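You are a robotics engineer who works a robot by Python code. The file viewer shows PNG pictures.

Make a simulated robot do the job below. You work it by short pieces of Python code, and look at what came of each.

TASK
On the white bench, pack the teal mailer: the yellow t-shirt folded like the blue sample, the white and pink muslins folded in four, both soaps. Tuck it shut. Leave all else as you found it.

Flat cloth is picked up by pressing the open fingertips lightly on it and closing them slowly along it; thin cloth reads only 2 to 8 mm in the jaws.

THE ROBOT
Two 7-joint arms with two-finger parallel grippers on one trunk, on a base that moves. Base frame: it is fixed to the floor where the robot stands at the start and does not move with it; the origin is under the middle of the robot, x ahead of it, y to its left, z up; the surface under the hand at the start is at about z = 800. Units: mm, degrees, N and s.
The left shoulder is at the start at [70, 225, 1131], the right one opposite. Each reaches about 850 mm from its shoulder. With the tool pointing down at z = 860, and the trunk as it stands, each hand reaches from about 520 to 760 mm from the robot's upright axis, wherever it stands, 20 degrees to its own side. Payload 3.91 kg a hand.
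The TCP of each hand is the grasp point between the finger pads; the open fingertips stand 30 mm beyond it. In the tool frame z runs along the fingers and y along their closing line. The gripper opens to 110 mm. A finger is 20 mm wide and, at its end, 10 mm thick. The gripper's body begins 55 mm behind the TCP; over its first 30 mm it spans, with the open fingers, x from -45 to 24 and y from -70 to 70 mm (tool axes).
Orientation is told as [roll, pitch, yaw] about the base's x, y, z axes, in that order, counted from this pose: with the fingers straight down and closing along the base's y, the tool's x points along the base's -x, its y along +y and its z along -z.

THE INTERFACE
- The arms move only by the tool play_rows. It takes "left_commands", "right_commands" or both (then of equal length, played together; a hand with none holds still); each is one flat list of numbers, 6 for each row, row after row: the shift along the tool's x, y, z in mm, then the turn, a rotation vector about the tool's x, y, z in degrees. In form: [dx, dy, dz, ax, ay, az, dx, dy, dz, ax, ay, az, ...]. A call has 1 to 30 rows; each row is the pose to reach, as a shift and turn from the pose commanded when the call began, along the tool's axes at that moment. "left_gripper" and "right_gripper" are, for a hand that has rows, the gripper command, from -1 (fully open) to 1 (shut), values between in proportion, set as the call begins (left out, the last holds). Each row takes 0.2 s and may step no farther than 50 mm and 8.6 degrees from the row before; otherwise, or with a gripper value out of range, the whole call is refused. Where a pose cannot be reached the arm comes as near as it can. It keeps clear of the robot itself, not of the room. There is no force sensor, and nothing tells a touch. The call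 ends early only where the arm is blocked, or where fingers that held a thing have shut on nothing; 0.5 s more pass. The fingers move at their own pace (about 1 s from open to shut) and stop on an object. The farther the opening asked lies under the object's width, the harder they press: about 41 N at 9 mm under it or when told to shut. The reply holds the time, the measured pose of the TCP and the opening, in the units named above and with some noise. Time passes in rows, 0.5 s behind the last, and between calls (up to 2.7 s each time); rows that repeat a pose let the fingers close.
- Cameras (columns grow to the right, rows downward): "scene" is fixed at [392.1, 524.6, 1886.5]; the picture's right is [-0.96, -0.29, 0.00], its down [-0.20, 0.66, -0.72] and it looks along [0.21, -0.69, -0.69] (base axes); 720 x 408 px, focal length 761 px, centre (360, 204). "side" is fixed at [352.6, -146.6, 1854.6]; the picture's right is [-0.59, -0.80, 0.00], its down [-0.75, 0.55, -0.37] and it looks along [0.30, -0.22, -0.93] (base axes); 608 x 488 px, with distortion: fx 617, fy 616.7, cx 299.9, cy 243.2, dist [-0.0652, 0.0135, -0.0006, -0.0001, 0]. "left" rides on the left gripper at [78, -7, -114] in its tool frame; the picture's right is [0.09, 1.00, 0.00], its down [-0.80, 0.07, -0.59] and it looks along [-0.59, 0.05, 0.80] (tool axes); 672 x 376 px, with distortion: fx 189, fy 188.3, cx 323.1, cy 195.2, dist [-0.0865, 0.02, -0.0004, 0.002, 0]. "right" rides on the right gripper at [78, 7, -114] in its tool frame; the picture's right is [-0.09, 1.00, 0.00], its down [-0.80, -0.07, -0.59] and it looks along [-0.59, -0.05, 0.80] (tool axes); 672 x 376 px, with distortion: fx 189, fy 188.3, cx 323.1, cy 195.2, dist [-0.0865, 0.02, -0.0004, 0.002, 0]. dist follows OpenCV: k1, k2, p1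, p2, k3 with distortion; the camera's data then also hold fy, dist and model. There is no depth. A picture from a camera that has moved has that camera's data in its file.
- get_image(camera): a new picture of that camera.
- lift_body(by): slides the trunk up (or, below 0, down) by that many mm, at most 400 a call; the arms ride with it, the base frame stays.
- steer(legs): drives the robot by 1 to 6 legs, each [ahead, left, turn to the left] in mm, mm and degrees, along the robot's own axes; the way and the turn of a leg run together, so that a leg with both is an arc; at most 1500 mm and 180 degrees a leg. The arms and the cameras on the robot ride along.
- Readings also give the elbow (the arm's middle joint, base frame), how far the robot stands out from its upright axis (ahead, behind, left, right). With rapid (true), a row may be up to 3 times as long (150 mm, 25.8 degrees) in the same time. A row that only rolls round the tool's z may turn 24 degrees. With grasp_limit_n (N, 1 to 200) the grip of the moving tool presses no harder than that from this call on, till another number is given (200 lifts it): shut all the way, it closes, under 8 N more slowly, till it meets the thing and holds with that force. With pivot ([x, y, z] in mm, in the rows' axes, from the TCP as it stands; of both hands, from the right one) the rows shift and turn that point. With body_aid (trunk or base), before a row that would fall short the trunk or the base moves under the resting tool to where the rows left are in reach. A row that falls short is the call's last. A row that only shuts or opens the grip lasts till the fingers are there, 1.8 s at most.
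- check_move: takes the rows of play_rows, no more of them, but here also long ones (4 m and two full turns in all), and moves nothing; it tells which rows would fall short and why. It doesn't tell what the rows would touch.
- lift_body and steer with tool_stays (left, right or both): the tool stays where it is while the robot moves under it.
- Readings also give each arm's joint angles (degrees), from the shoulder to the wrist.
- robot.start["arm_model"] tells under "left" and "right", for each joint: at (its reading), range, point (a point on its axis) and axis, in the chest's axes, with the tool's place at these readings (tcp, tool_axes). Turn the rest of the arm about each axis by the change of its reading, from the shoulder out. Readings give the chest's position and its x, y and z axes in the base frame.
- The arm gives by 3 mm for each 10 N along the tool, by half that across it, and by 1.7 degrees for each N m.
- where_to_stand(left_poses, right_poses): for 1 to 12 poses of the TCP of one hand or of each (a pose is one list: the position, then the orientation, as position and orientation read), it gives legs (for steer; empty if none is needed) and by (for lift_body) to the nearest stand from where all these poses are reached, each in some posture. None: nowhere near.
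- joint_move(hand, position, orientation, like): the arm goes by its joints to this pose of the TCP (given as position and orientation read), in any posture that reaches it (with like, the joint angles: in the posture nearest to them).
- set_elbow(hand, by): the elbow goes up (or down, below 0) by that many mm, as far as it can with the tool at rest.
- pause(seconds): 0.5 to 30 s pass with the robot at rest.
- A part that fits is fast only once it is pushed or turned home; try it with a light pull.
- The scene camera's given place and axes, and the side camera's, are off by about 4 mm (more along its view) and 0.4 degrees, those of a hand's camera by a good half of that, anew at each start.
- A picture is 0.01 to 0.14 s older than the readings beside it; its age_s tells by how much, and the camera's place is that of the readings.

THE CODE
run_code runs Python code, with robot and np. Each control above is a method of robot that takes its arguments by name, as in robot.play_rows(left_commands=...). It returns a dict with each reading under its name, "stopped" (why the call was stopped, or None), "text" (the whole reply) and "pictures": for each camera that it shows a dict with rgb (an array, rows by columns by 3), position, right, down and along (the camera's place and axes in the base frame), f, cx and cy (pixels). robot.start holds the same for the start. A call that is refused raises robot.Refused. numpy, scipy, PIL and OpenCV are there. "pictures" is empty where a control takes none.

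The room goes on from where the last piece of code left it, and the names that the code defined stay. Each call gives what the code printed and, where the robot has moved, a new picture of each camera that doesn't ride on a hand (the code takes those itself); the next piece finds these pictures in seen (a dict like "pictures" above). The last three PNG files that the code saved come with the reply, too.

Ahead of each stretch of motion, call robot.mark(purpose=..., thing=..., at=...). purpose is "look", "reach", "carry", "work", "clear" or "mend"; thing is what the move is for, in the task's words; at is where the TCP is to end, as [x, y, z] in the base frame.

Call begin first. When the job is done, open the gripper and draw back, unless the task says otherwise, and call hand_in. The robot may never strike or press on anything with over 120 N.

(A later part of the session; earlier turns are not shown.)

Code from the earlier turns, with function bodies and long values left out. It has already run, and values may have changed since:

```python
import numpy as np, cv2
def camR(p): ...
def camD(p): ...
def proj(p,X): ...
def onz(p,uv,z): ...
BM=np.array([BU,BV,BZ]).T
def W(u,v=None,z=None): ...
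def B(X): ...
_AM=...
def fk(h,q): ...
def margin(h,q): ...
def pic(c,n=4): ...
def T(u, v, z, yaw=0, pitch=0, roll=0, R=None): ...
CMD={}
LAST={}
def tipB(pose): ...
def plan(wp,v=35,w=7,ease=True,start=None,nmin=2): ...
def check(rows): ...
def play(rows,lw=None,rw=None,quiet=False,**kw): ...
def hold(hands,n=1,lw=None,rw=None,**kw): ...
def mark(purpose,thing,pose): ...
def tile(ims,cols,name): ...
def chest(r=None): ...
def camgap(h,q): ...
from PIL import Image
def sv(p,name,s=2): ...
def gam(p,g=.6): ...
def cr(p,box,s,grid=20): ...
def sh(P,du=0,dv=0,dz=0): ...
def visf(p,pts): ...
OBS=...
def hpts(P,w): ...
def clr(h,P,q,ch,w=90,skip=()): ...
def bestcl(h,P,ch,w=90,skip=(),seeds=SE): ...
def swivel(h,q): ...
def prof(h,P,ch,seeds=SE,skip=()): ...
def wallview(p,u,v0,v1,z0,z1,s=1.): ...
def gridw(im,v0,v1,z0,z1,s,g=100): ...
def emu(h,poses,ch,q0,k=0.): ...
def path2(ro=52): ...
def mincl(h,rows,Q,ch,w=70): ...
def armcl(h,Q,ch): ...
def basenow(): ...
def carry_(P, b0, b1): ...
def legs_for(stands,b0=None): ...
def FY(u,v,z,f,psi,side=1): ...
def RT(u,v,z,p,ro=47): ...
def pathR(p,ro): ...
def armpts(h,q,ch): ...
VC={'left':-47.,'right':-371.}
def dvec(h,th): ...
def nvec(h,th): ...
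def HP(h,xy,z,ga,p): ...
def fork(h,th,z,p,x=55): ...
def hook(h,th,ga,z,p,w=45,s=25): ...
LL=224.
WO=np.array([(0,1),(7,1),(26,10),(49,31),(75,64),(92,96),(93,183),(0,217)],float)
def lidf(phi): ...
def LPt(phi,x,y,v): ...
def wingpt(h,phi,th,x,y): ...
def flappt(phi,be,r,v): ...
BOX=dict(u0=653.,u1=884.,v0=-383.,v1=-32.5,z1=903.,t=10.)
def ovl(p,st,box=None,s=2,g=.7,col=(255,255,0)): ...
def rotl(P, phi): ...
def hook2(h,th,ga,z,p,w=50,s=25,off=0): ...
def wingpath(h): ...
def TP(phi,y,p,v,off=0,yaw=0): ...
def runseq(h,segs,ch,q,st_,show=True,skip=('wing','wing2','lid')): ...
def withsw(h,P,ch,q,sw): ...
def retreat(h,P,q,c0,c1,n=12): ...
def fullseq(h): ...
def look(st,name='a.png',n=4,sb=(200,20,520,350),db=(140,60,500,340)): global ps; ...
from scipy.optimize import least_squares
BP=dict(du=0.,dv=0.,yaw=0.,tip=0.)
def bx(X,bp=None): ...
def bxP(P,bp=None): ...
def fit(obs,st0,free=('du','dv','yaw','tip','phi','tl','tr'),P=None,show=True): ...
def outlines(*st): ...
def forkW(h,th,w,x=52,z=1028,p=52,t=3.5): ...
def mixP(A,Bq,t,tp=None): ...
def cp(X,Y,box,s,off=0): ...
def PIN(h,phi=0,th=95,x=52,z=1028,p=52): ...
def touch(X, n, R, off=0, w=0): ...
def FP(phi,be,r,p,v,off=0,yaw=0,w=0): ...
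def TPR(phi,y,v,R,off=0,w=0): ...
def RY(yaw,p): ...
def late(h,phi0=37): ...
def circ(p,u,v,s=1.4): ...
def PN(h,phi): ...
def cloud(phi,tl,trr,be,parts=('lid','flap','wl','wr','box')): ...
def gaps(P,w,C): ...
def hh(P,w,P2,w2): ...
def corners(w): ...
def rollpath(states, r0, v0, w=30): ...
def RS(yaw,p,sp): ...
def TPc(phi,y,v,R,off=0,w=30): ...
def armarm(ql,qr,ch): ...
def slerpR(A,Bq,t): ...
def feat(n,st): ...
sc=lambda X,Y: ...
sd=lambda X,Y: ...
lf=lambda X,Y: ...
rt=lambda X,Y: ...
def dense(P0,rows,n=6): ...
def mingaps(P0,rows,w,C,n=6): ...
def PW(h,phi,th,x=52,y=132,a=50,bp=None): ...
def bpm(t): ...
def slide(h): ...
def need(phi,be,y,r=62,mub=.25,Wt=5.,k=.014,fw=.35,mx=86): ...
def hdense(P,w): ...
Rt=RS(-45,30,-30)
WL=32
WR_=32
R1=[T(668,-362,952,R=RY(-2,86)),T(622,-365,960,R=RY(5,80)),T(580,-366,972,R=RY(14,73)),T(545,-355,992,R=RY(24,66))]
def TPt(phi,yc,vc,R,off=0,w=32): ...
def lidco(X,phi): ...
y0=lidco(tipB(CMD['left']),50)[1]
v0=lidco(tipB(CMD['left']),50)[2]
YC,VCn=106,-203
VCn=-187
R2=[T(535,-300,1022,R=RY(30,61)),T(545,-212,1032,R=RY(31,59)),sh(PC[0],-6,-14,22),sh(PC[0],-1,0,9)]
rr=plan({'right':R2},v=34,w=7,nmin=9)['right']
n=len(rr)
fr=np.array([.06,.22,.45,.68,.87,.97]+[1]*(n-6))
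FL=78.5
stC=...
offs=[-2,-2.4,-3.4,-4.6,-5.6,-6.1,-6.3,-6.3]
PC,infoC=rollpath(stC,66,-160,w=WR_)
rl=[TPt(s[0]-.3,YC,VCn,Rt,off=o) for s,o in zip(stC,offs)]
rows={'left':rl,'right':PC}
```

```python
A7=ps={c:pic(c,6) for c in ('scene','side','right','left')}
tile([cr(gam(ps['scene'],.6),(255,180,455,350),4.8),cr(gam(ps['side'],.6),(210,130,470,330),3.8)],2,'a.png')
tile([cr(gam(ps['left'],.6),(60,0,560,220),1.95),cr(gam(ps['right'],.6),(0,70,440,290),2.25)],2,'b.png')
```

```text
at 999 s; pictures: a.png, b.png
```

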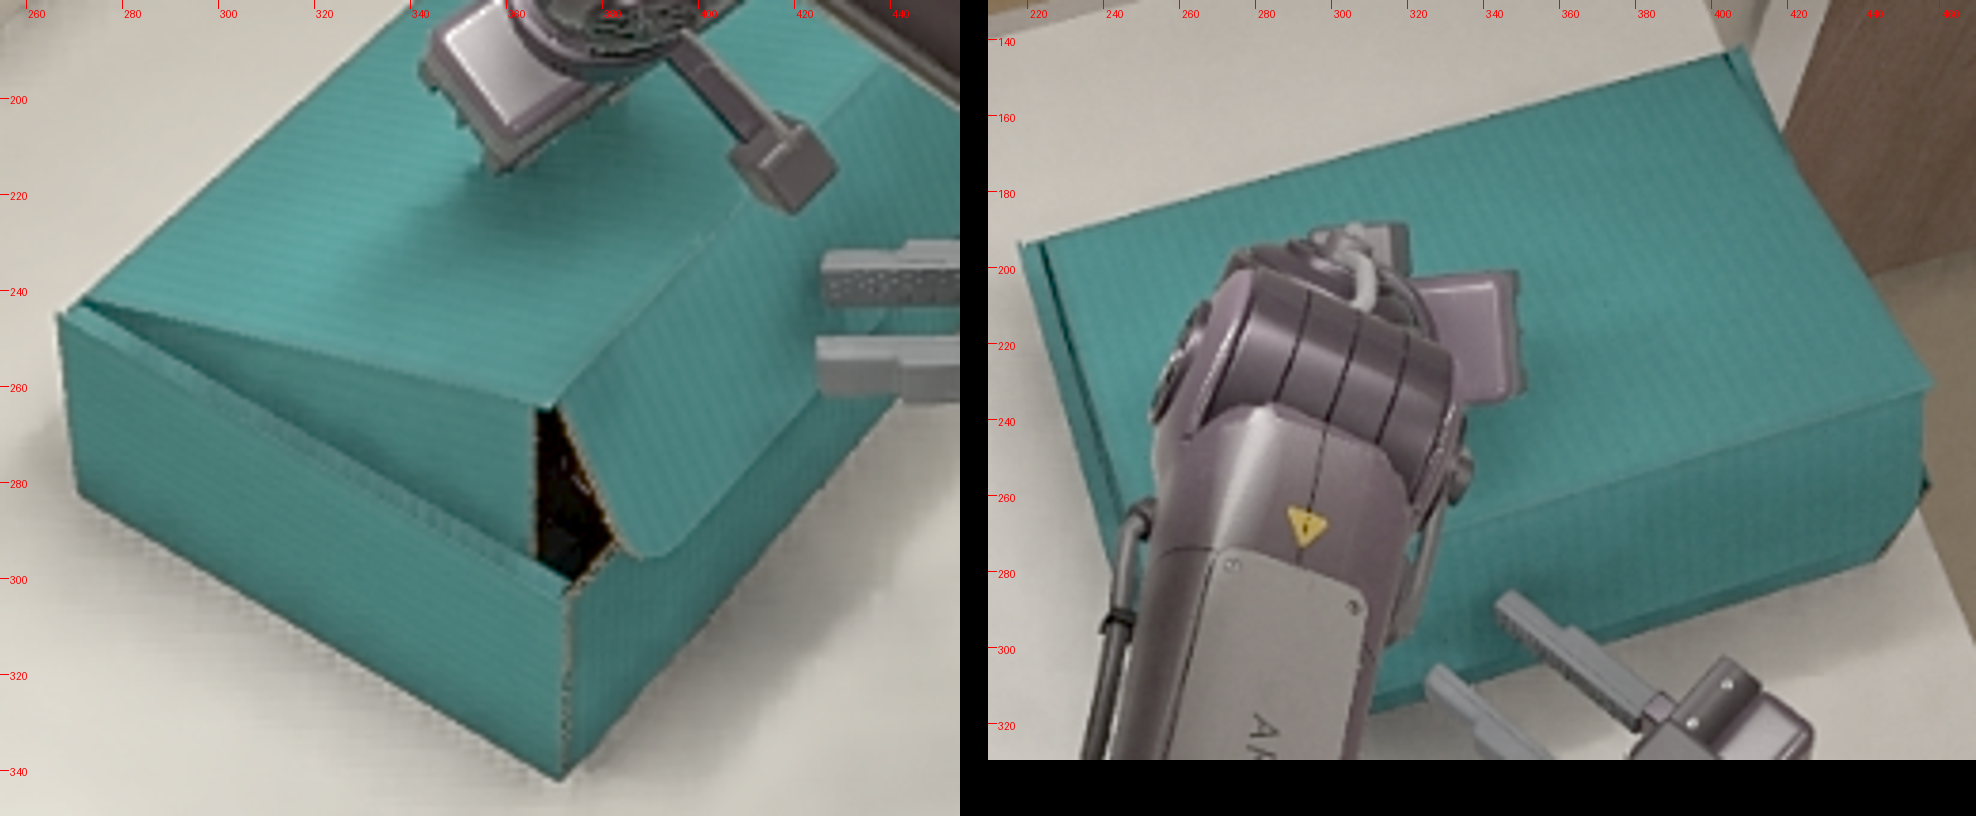

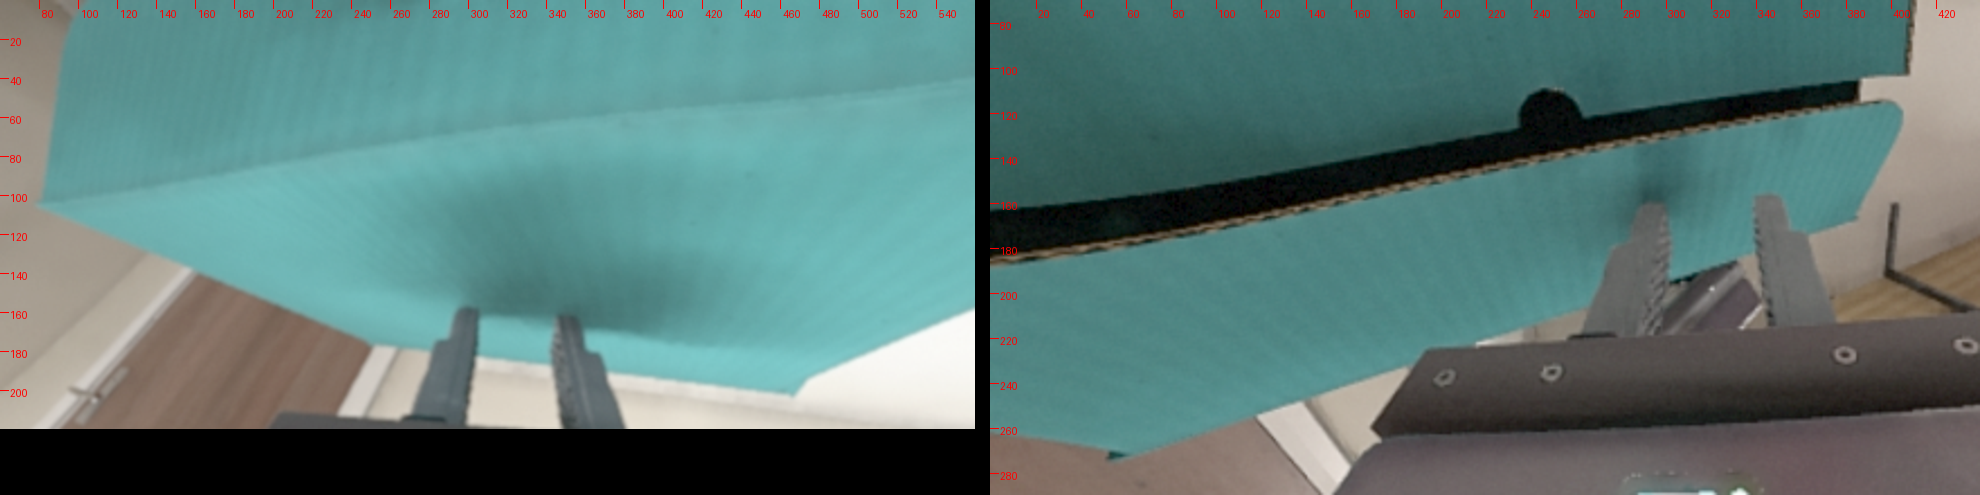

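```python
UW=656.5  # front wall mid-plane (box frame)
def edge(n,st):
    if n=='Ef': return flappt(st[0],st[3],FL,-370),flappt(st[0],st[3],FL,-45)
    if n=='Ec': return LPt(st[0],-1,LL+1,-370),LPt(st[0],-1,LL+1,-45)
    if n=='Ew': return np.array([UW-1.3,-383,904.]),np.array([UW-1.3,-32,904.])
    if n=='Ewm': return np.array([UW,-383,904.]),np.array([UW,-32,904.])
    if n=='Eb': return np.array([UW-1.3,-383,800.]),np.array([UW-1.3,-32,800.])
def ray(p,uv):
    a=B(onz(p,uv,0.)); c=B(np.array(p['position'])); d_=a-c; d_/=np.linalg.norm(d_)
    return c,d_
def fit2(obs,st0,free,P=None,show=True):
    P=P or ps; base=dict(BP,phi=st0[0],tl=st0[1],tr=st0[2],be=st0[3])
    RR={i:ray(P[c],uv) for i,(c,n,uv) in enumerate(obs) if n[0]=='E'}
    def res(x):
        d=dict(base); d.update(zip(free,x)); st=(d['phi'],d['tl'],d['tr'],d['be']); out=[]
        for i,(c,n,uv) in enumerate(obs):
            if n[0]=='E':
                a,b=[bx(z,d) for z in edge(n,st)]; c0,dr=RR[i]; m=np.cross(dr,b-a); m/=np.linalg.norm(m)
                out+=[(a-c0)@m*(1. if c in('left','right') else .6),0]
            else: out+=list(np.array(proj(P[c],W(*bx(feat(n,st),d)))).ravel()-uv)
        return np.array(out)
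    s=least_squares(res,[base[k] for k in free],loss='soft_l1'); d=dict(base); d.update(zip(free,s.x))
    if show: print({k:round(float(v),1) for k,v in d.items()}); print([(c[:2],n,r.round(1).tolist()) for (c,n,_),r in zip(obs,s.fun.reshape(-1,2))])
    return d
sc=lambda X,Y:cp(X,Y,(255,180),4.8); sd=lambda X,Y:cp(X,Y,(210,130),3.8,988)
lf=lambda X,Y:cp(X,Y,(60,0),1.95); rt=lambda X,Y:cp(X,Y,(0,70),2.25,990)
obs=[('scene','BLt',sc(56,315)),('scene','BLb',sc(77,490)),('scene','FLt',sc(562,600)),('scene','FLb',sc(560,782)),('scene','CL',sc(553,405)),('scene','Ef',sc(700,527)),('scene','Ef',sc(800,418)),('scene','Ec',sc(720,225)),
('side','BLt',sd(1017,244)),('side','BRt',sd(1745,47)),('side','CR',sd(1933,383)),('side','FRb',sd(1879,560)),('side','FRt',sd(1930,485)),('side','Ef',sd(1700,593)),('side','Ec',sd(1600,482)),
('left','CR',lf(38,206)),('left','BLt',lf(795,396)),('left','Ec',lf(500,130)),('left','Ec',lf(900,91)),
('right','CR',rt(1110,458)),('right','CL',rt(1858,218)),('right','FLt',rt(1910,74)),('right','Ef',rt(1200,224)),('right','Ef',rt(1600,145)),('right','Ef',rt(1820,108)),('right','Ew',rt(1200,183)),('right','Ew',rt(1480,135)),('right','Ew',rt(1750,94))]
d=fit2(obs,(68,88,88,83),('du','dv','yaw','tip','phi','be')); BP.update({k:d[k] for k in BP})
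ST=(d['phi'],88,88,d['be'])
def tipmeas(h):
    r=LAST['r']; R=CMD[h][1]; return B(np.array(r[h+'_position'])+30*R[:,2])
def flapco(X,phi,be):
    l=lidco(X,phi); a=np.radians(be); dd=l[:2]-[0,LL]; return np.array([dd@[np.sin(a),np.cos(a)],dd@[-np.cos(a),np.sin(a)],l[2]])
print('flap tip',bx(flappt(ST[0],ST[3],FL,-200)).round(1),'wall',bx([UW,-200,904]).round(1))
print('right corners (r,out,v)',[flapco(tipmeas('right')+c,ST[0],ST[3]).round(1).tolist() for c in corners(32)@(BM.T@CMD['right'][1]).T])
print('left corners (x,y,v)',[lidco(tipmeas('left')+c,ST[0]).round(1).tolist() for c in corners(32)@(BM.T@CMD['left'][1]).T])
look(ST,sb=(240,60,560,390),db=(160,110,520,390))
```

```text
Traceback (most recent call last):
  File "code512", line 9, in ray
    a=B(onz(p,uv,0.)); c=B(np.array(p['position'])); d_=a-c; d_/=np.linalg.norm(d_)
        ~~~^^^^^^^^^
  File "code512", line 9, in ray
    a=B(onz(p,uv,0.)); c=B(np.array(p['position'])); d_=a-c; d_/=np.linalg.norm(d_)
        ~~~^^^^^^^^^
  File "code512", line 9, in ray
    a=B(onz(p,uv,0.)); c=B(np.array(p['position'])); d_=a-c; d_/=np.linalg.norm(d_)
        ~~~^^^^^^^^^
RecursionError: maximum recursion depth exceeded
at 999 s; pictures: none, as the robot has not moved
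```

```python
import dis
dis.dis(onz); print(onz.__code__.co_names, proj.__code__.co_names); print({k:(v if k!='rgb' else 0) for k,v in ps['right'].items()}); dis.dis(proj)
```

```text
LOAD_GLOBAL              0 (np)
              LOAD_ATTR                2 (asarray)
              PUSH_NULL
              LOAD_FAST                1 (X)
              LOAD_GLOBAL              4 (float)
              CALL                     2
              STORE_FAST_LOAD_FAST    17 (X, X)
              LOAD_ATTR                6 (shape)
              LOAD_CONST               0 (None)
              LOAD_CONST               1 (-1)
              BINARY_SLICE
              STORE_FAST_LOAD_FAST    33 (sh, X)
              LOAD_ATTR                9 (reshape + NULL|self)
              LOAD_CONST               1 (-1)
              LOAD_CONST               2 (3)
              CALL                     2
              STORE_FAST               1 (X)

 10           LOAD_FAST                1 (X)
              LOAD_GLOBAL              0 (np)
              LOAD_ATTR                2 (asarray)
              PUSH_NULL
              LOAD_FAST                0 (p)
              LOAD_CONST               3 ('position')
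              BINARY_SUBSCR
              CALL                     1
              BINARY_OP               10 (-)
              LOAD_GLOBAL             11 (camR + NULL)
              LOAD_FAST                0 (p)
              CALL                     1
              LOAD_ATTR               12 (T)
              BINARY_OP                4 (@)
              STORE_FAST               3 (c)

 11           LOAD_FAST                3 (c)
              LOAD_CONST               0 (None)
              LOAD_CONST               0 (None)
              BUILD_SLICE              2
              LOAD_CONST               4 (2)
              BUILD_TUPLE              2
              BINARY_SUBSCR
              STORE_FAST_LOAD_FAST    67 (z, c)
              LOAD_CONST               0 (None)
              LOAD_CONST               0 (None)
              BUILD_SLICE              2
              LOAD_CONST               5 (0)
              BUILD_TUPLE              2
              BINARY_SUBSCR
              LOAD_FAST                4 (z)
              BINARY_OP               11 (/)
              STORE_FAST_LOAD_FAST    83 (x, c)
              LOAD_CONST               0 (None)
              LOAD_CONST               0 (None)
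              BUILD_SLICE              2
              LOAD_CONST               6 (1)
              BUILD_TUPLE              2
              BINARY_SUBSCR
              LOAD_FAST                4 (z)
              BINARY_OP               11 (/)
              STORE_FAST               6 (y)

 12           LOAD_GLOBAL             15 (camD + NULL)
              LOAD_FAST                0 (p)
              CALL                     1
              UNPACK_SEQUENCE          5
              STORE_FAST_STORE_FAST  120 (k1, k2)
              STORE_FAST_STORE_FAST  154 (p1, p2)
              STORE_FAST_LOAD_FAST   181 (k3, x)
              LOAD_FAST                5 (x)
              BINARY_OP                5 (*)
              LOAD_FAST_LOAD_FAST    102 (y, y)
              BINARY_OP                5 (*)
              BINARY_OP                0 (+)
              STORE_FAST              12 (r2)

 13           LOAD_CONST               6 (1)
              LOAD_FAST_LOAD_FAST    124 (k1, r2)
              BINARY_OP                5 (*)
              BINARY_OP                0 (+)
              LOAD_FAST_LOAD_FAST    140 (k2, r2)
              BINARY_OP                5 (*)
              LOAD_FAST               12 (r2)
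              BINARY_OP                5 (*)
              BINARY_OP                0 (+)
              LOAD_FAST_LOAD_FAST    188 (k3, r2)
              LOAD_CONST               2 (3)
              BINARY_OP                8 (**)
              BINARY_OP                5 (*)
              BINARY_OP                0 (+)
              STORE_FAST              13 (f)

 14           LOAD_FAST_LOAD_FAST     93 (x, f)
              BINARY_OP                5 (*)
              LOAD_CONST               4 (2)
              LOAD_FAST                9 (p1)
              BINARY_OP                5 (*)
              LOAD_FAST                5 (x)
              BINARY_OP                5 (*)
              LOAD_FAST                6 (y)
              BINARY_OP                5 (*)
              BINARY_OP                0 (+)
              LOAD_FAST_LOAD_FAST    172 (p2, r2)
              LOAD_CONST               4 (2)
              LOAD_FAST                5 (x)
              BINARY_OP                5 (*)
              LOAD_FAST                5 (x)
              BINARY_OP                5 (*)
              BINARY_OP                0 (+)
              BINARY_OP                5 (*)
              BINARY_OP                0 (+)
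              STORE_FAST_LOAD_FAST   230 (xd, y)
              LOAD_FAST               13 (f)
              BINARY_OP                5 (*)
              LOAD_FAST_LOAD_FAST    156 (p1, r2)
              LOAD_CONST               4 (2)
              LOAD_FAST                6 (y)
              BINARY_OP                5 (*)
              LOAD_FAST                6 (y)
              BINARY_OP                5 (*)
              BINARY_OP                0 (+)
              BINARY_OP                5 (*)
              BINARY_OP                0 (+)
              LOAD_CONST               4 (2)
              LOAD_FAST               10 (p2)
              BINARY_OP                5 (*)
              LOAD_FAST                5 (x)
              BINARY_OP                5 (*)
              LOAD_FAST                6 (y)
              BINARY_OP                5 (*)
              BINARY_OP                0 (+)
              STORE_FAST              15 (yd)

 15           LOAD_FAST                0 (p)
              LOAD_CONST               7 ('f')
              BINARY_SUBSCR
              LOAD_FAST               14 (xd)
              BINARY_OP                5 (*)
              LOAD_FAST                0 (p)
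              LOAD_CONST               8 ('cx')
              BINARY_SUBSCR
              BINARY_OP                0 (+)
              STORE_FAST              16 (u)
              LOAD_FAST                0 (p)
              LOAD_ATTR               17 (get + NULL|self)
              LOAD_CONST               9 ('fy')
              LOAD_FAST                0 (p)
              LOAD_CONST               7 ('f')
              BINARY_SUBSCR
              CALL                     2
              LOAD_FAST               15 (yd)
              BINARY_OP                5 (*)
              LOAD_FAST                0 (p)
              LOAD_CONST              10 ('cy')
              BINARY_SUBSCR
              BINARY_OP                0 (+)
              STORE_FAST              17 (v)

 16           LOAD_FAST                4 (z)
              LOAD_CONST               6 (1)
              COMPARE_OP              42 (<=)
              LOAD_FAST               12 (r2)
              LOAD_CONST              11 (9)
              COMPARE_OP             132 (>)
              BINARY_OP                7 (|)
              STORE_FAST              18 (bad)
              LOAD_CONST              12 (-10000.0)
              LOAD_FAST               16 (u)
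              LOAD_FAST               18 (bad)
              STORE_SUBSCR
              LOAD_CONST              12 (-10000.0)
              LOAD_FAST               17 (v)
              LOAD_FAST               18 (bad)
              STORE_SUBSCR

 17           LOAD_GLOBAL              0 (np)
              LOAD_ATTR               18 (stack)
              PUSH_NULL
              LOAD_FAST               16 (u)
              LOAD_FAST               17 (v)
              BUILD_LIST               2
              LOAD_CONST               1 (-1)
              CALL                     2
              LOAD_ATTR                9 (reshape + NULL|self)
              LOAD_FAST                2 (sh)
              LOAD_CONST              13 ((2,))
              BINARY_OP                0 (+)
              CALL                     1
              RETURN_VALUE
at 999 s; pictures: none, as the robot has not moved
```

```python
import cv2
def pray(p,uv):
    Kc=np.array([[p['f'],0,p['cx']],[0,p.get('fy',p['f']),p['cy']],[0,0,1.]])
    xy=cv2.undistortPointsIter(np.array([[uv]],float),Kc,np.array(camD(p),float),None,None,(3,60,1e-9)).ravel()
    d_=B(np.r_[xy,1]@camR(p)); return B(np.array(p['position'],float)),d_/np.linalg.norm(d_)
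ray=pray
def onzB(p,uv,z): c,d_=pray(p,uv); return c+d_*(z-c[2])/d_[2]
c_,d_=pray(ps['right'],(100,160)); print(proj(ps['right'],W(*(c_+200*d_))))
d=fit2(obs,(68,88,88,83),('du','dv','yaw','tip','phi','be')); BP.update({k:d[k] for k in BP})
ST=(d['phi'],88,88,d['be'])
def tipmeas(h):
    r=LAST['r']; R=CMD[h][1]; return B(np.array(r[h+'_position'])+30*R[:,2])
def flapco(X,phi,be):
    l=lidco(X,phi); a=np.radians(be); dd=l[:2]-[0,LL]; return np.array([dd@[np.sin(a),np.cos(a)],dd@[-np.cos(a),np.sin(a)],l[2]])
print('flap tip',bx(flappt(ST[0],ST[3],FL,-200)).round(1),'wall',bx([UW,-200,904]).round(1))
print('right corners (r,out,v)',[flapco(tipmeas('right')+c,ST[0],ST[3]).round(1).tolist() for c in corners(32)@(BM.T@CMD['right'][1]).T])
print('left corners (x,y,v)',[lidco(tipmeas('left')+c,ST[0]).round(1).tolist() for c in corners(32)@(BM.T@CMD['left'][1]).T])
look(ST,sb=(240,60,560,390),db=(160,110,520,390))
```

```text
[100.00442807 160.0124914 ]
{'du': -10.5, 'dv': 9.0, 'yaw': 0.4, 'tip': 0.1, 'phi': 69.3, 'tl': 88.0, 'tr': 88.0, 'be': 83.8}
[('sc', 'BLt', [-0.3, -0.6]), ('sc', 'BLb', [-0.3, 1.4]), ('sc', 'FLt', [1.0, 0.9]), ('sc', 'FLb', [0.3, 1.0]), ('sc', 'CL', [-1.0, -0.3]), ('sc', 'Ef', [2.3, 0.0]), ('sc', 'Ef', [2.7, 0.0]), ('sc', 'Ec', [-0.0, 0.0]), ('si', 'BLt', [-0.2, -0.3]), ('si', 'BRt', [-0.7, -0.6]), ('si', 'CR', [-0.1, 0.9]), ('si', 'FRb', [0.3, 0.7]), ('si', 'FRt', [0.8, 0.3]), ('si', 'Ef', [0.3, 0.0]), ('si', 'Ec', [-0.8, 0.0]), ('le', 'CR', [0.6, -0.2]), ('le', 'BLt', [0.9, 1.3]), ('le', 'Ec', [0.2, 0.0]), ('le', 'Ec', [0.2, 0.0]), ('ri', 'CR', [-1.7, 0.1]), ('ri', 'CL', [-0.2, -0.9]), ('ri', 'FLt', [0.5, -1.2]), ('ri', 'Ef', [1.3, 0.0]), ('ri', 'Ef', [0.5, 0.0]), ('ri', 'Ef', [0.2, 0.0]), ('ri', 'Ew', [-0.4, 0.0]), ('ri', 'Ew', [-1.2, 0.0]), ('ri', 'Ew',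 [-1.9, 0.0])]
flap tip [ 625.2 -192.   913.2] wall [ 645.8 -191.9  904. ]
right corners (r,out,v) [[63.1, 23.2, -142.2], [53.3, 3.8, -180.4], [44.4, 30.0, -140.8], [34.5, 10.7, -179.1]]
left corners (x,y,v) [[-0.6, 127.2, -164.0], [-6.0, 144.0, -204.3], [-14.9, 113.8, -167.7], [-20.3, 130.5, -208.0]]
at 999 s; pictures: a.png
```

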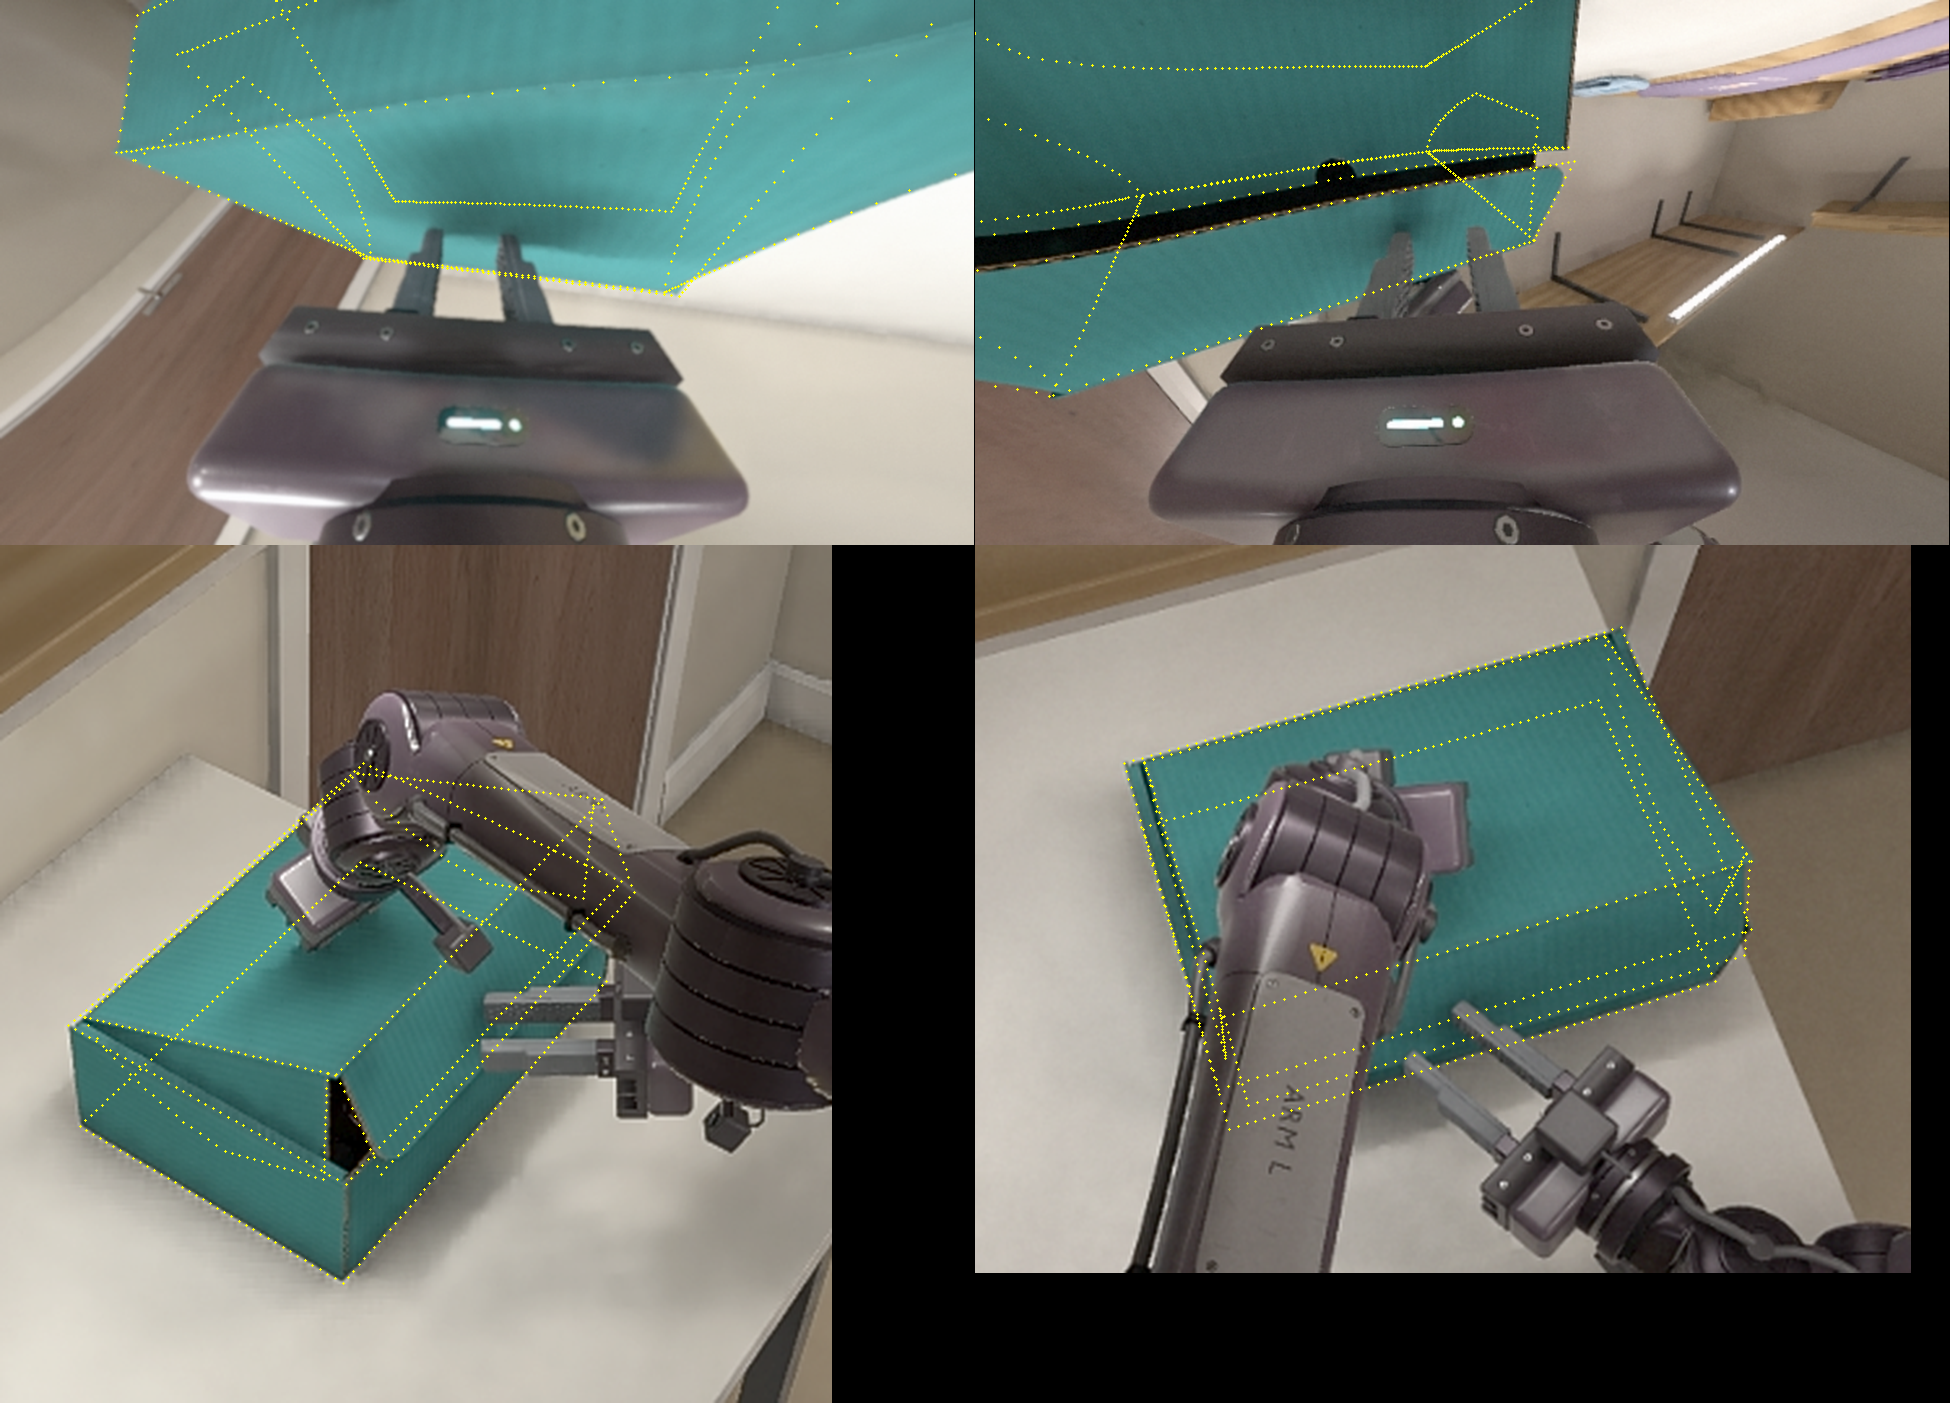

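```python
import inspect
print(BP)
print(tipmeas('left'), tipmeas('right'))
try:
    look((69.3,90,90,83.8))
except Exception as e:
    print('err',e)
```

```text
{'du': np.float64(-10.504371182546707), 'dv': np.float64(8.955534326806825), 'yaw': np.float64(0.41683393617415077), 'tip': np.float64(0.09218037057916538)}
[ 753.48596833 -177.07685931  959.31923789] [ 623.42104734 -152.63906682  947.32480697]
at 999 s; pictures: a.png
```

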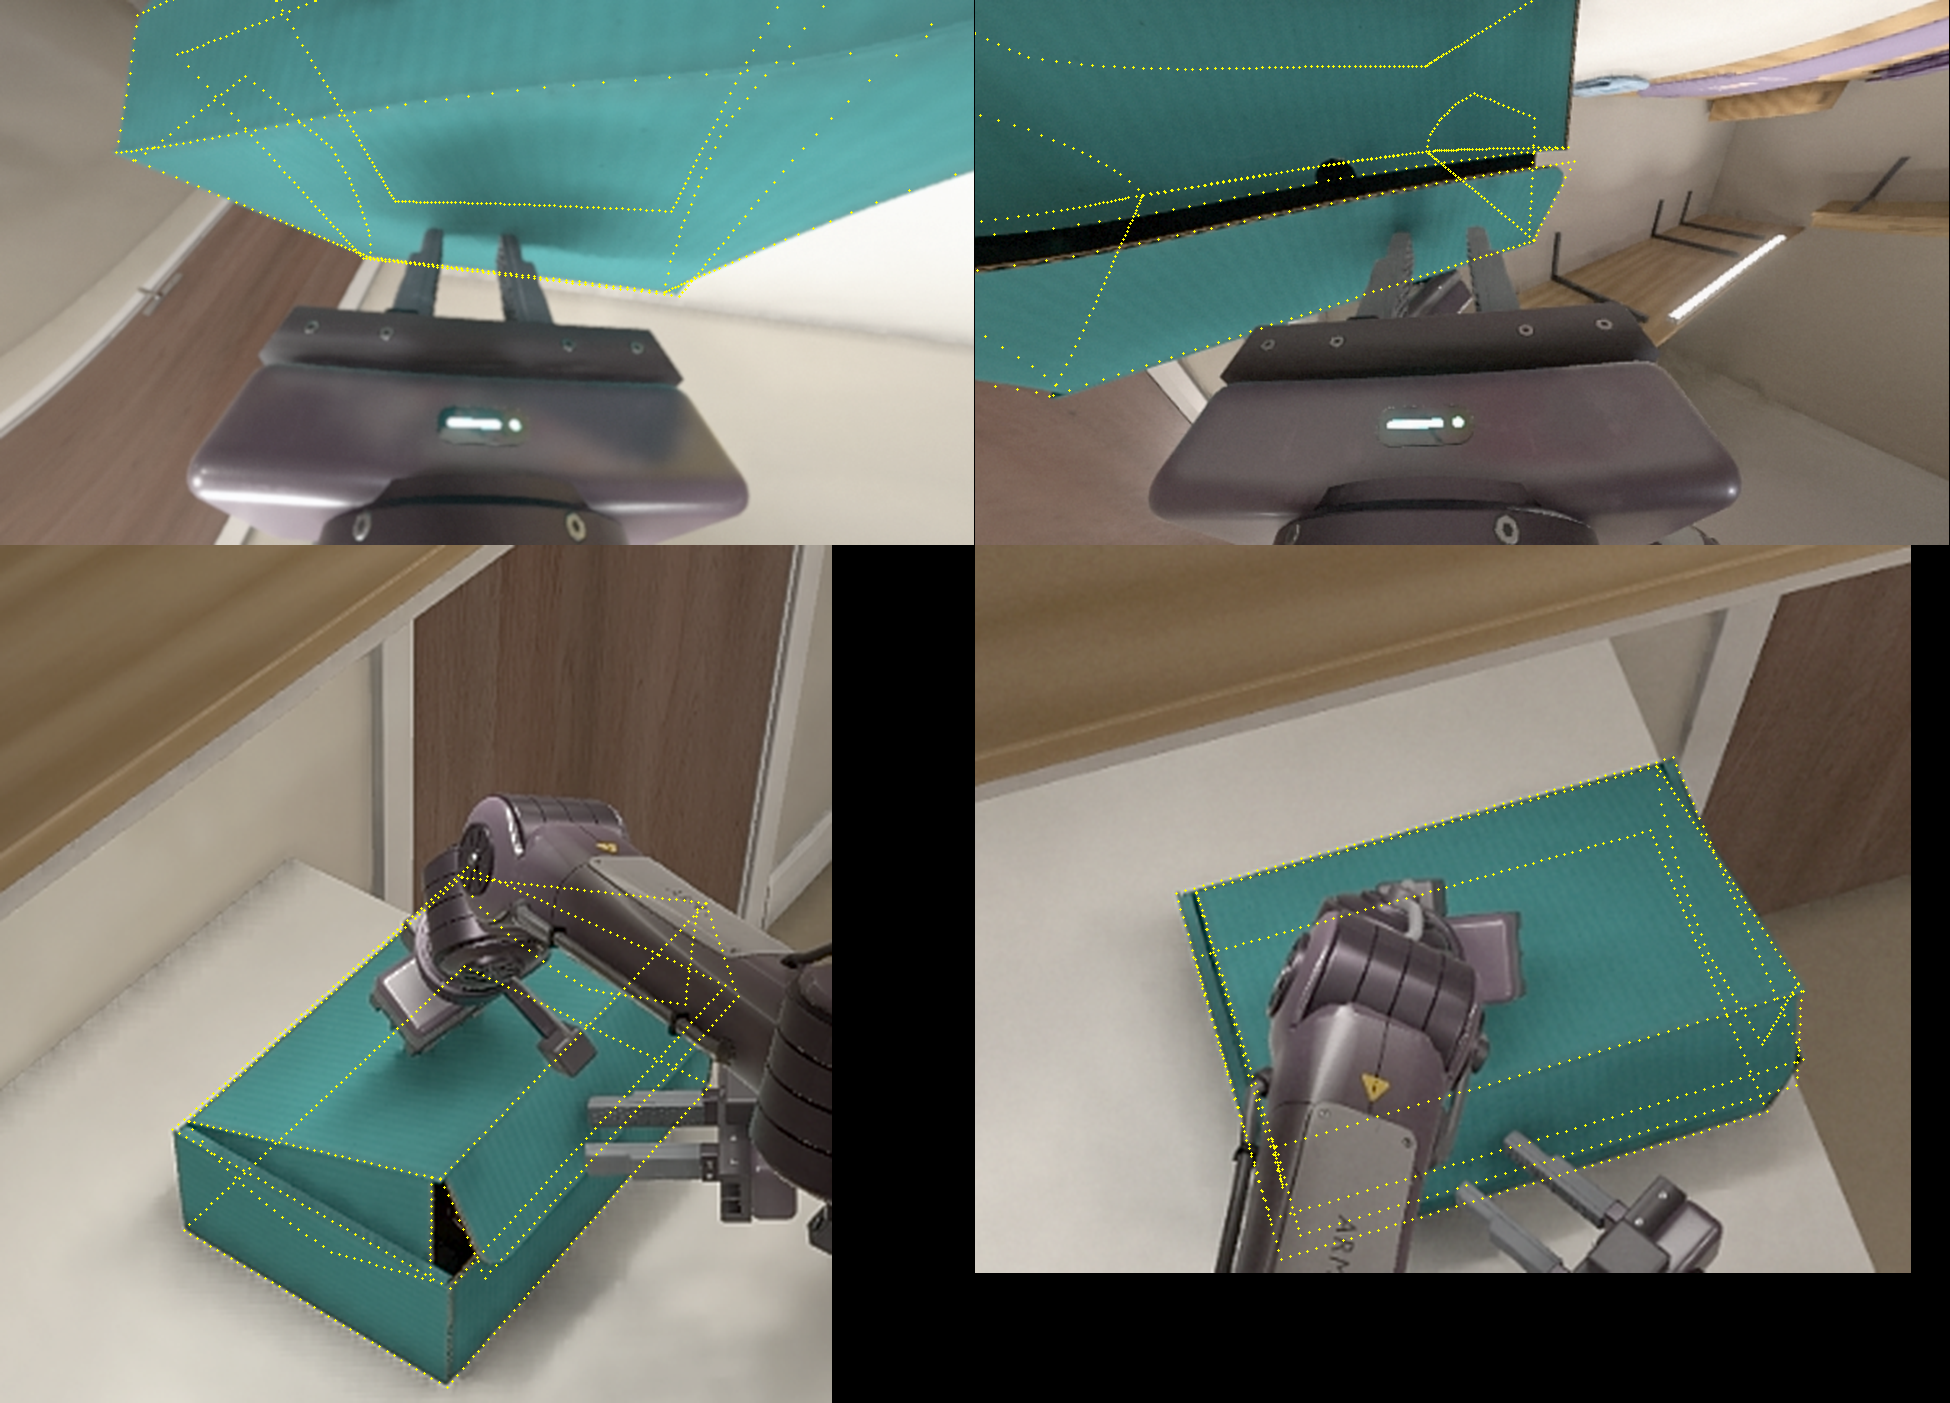

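```python
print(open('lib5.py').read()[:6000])
ps={c:pic(c) for c in ('scene','side','left','right')}
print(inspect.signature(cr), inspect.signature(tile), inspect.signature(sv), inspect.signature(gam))
```

```text
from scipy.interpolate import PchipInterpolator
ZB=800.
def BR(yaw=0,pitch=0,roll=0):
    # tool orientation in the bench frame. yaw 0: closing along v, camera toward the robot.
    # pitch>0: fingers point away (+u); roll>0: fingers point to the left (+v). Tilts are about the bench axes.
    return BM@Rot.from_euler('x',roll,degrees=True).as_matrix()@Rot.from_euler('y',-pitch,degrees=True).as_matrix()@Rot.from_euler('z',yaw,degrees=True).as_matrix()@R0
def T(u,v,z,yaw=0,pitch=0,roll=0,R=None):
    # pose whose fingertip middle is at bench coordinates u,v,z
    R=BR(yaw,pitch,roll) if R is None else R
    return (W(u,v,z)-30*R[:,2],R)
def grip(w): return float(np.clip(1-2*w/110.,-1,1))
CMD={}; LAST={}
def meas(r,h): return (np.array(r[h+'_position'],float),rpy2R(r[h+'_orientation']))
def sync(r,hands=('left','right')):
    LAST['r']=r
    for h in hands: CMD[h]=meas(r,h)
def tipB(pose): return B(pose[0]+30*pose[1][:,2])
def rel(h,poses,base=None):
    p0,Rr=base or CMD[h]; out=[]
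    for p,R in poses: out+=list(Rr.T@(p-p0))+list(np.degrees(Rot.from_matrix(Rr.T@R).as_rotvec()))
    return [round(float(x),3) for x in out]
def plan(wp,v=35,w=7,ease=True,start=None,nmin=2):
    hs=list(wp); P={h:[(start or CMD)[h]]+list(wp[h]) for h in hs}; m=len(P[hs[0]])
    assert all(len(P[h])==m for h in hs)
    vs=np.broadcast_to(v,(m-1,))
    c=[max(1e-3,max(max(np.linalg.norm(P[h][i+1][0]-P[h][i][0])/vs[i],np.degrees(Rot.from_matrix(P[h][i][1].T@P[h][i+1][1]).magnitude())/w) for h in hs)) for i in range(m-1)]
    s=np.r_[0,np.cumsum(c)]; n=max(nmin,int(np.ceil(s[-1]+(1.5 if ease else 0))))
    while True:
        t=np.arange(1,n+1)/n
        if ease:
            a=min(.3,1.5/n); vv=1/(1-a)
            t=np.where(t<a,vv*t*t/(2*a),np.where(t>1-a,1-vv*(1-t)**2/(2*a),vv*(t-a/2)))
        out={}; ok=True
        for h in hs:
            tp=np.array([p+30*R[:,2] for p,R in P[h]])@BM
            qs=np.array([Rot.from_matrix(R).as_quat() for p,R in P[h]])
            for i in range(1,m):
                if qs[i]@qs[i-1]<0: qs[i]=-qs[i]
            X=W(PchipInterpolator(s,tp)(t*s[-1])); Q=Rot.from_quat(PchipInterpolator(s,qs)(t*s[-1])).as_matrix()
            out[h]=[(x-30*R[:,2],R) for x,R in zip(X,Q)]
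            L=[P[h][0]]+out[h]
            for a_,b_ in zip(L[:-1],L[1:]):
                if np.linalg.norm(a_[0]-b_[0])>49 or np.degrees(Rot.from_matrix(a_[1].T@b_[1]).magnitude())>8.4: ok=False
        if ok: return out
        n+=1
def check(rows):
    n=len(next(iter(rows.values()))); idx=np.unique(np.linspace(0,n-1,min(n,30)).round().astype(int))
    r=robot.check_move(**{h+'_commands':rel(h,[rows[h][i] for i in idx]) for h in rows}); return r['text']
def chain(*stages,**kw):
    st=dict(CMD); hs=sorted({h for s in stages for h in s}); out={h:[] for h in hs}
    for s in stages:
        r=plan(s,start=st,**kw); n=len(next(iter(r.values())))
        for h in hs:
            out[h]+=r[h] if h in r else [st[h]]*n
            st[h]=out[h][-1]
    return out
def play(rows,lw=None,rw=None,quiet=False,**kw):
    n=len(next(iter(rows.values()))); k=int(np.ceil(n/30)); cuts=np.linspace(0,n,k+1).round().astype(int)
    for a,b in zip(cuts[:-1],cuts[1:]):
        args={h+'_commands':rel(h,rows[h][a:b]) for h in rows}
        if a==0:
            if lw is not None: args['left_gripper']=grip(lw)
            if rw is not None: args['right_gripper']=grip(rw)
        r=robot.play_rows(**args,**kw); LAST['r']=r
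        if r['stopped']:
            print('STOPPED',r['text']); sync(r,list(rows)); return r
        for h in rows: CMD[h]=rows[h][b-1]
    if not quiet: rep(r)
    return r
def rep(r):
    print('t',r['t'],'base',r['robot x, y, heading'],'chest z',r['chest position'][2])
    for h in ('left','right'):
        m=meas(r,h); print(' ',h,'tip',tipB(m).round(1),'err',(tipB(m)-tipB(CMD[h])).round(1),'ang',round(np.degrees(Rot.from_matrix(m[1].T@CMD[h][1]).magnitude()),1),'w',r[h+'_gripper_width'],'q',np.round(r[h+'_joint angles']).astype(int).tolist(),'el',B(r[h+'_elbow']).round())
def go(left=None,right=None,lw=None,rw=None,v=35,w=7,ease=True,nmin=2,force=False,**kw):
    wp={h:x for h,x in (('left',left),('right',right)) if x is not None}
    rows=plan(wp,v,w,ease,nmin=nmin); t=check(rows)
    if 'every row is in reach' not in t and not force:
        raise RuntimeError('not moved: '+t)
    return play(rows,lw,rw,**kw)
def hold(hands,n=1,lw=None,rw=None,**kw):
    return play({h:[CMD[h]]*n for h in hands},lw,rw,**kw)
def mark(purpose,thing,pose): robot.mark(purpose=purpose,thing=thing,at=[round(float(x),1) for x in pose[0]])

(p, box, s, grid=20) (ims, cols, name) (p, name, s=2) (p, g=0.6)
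at 999 s; pictures: none, as the robot has not moved
```

```python
ps={c:pic(c,8) for c in ('scene','side','left','right')}
def big(p,box,s):
    im=Image.fromarray(np.clip(255*(np.asarray(p['rgb'])/255.)**.6,0,255).astype(np.uint8)).crop(box)
    return im.resize((im.width*s,im.height*s),Image.BICUBIC)
a=big(ps['scene'],(255,225,405,350),7); b=big(ps['side'],(205,180,290,340),7)
im=Image.new('RGB',(a.width+b.width+10,max(a.height,b.height))); im.paste(a,(0,0)); im.paste(b,(a.width+10,0)); im.save('a.png')
print(BOX,VC,WO,OBS.keys())
print(_AM['left']['rg'],_AM['right']['rg'])
print(B(chest()[0]))
```

```text
{'u0': 653.0, 'u1': 884.0, 'v0': -383.0, 'v1': -32.5, 'z1': 904.5, 't': 10.0} {'left': -45.5, 'right': -370.0} [[  0.   1.]
 [  7.   1.]
 [ 26.  10.]
 [ 49.  31.]
 [ 75.  64.]
 [ 92.  96.]
 [ 93. 183.]
 [  0. 217.]] dict_keys(['box', 'lid', 'wing', 'bench', 'shelf', 'wall', 'switch', 'bracket', 'handle', 'frame', 'wing2', 'hinge'])
[[ -66.  170.]
 [ -23.  147.]
 [-147.  147.]
 [   2.  144.]
 [ -84.   84.]
 [-115.  115.]
 [-172.  172.]] [[ -66.  170.]
 [ -23.  147.]
 [-147.  147.]
 [   2.  144.]
 [ -84.   84.]
 [-115.  115.]
 [-172.  172.]]
[  16.74237612 -208.15048124 1310.3       ]
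at 999 s; pictures: a.png
```

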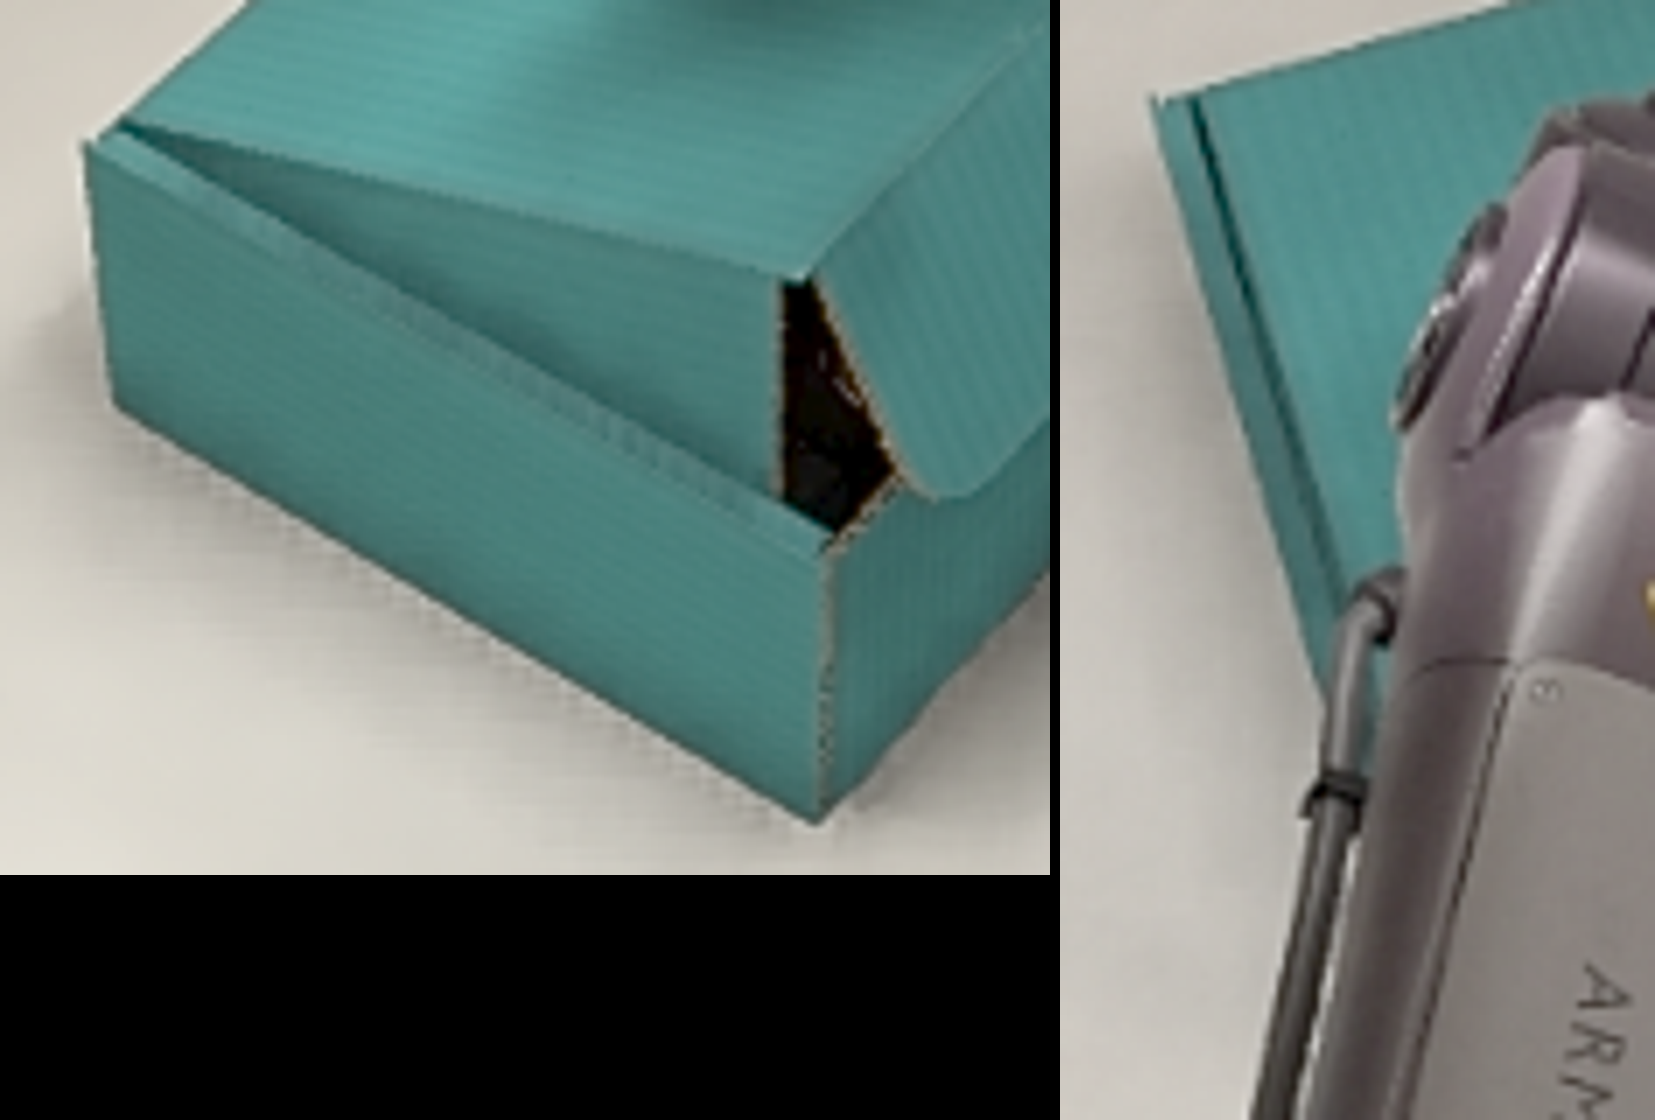

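```python
ch=chest(); r=LAST['r']; ql0=np.array(r['left_joint angles']); qr0=np.array(r['right_joint angles'])
print(ql0,qr0, [B(ch[0]+ch[1]@np.array(fk(h,q)[2][0])).round() for h,q in (('left',ql0),('right',qr0))])
def LEDGE(uc,vc,z,yaw,roll,pitch=0): return bxP(T(uc,vc,z,yaw=yaw,pitch=pitch,roll=roll))
for yaw in (90,-90):
  for uc in (715,735):
    for roll in (-8,-15,-22):
        P=LEDGE(uc,-30,904.5,yaw,roll)
        Pm=T(740,-110,1020,R=slerpR(CMD['left'][1],P[1],.5)); Pa=sh(P,0,8,40)
        rows=plan({'left':[sh(CMD['left'],0,0,25),Pm,Pa,P]},v=30,w=6)
        Q=emu('left',rows['left'],ch,ql0); q=Q[-1][0]
        print(yaw,uc,roll,len(Q),q.round().astype(int).tolist(),'err',round(max(e for _,e in Q),1),'marg',round(min(margin('left',qq).min() for qq,_ in Q)),'cam',round(min(camgap('left',qq) for qq,_ in Q)),[ {k:v for k,v in gaps(P,90,cloud(f,90,90,be,parts=('lid','flap','wl'))).items()} for f,be in ((58,60),)])
```

```text
[  87.4    5.6 -113.7   38.2  -40.8   18.9  120.3] [  66.1   20.2 -126.1   81.9   48.   -33.1   75.4] [array([  83.,  -51., 1310.]), array([  84., -361., 1311.])]
90 715 -8 22 [71, 3, -2, 5, -37, -73, 123] err 54.3 marg 2 cam 114 [{'fing': (5.7, 'wl'), 'body': (3.8, 'wl'), 'cam': (17.3, 'flap')}]
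90 715 -15 22 [69, 5, 8, 6, -35, -74, 117] err 27.2 marg 2 cam 107 [{'fing': (6.2, 'wl'), 'body': (14.3, 'wl'), 'cam': (21.6, 'flap')}]
90 715 -22 23 [68, 5, 18, 6, -29, -76, 107] err 46.8 marg 2 cam 97 [{'fing': (6.5, 'wl'), 'body': (25.1, 'wl'), 'cam': (24.5, 'flap')}]
90 735 -8 22 [73, -1, 8, 4, 0, -73, 89] err 53.4 marg 2 cam 114 [{'fing': (5.9, 'wl'), 'body': (3.9, 'wl'), 'cam': (25.2, 'lid')}]
90 735 -15 22 [74, 1, 16, 4, 0, -72, 84] err 28.2 marg 2 cam 109 [{'fing': (6.2, 'wl'), 'body': (14.4, 'lid'), 'cam': (28.7, 'lid')}]
90 735 -22 23 [71, 2, 24, 4, 0, -76, 80] err 77.1 marg 2 cam 98 [{'fing': (6.3, 'wl'), 'body': (25.2, 'lid'), 'cam': (31.1, 'lid')}]
-90 715 -8 17 [81, -2, -145, 11, -51, 57, 40] err 12.8 marg 2 cam 144 [{'fing': (5.7, 'wl'), 'body': (0.8, 'wl'), 'cam': (94.7, 'flap')}]
-90 715 -15 17 [84, 4, -145, 20, -38, 58, 49] err 5.7 marg 2 cam 147 [{'fing': (6.2, 'wl'), 'body': (1.5, 'wl'), 'cam': (108.5, 'lid')}]
-90 715 -22 16 [80, 5, -145, 13, -30, 66, 52] err 1.2 marg 2 cam 148 [{'fing': (6.5, 'wl'), 'body': (0.9, 'wl'), 'cam': (120.9, 'wl')}]
-90 735 -8 17 [82, -1, -145, 12, -46, 56, 45] err 28.8 marg 2 cam 144 [{'fing': (5.9, 'wl'), 'body': (1.5, 'lid'), 'cam': (95.3, 'lid')}]
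-90 735 -15 17 [86, 6, -145, 24, -31, 57, 56] err 23.0 marg 2 cam 147 [{'fing': (6.2, 'wl'), 'body': (1.2, 'lid'), 'cam': (108.5, 'wl')}]
-90 735 -22 16 [77, 3, -145, 6, -27, 69, 55] err 20.2 marg 2 cam 148 [{'fing': (6.3, 'wl'), 'body': (1.7, 'lid'), 'cam': (121.0, 'lid')}]
at 999 s; pictures: none, as the robot has not moved
```

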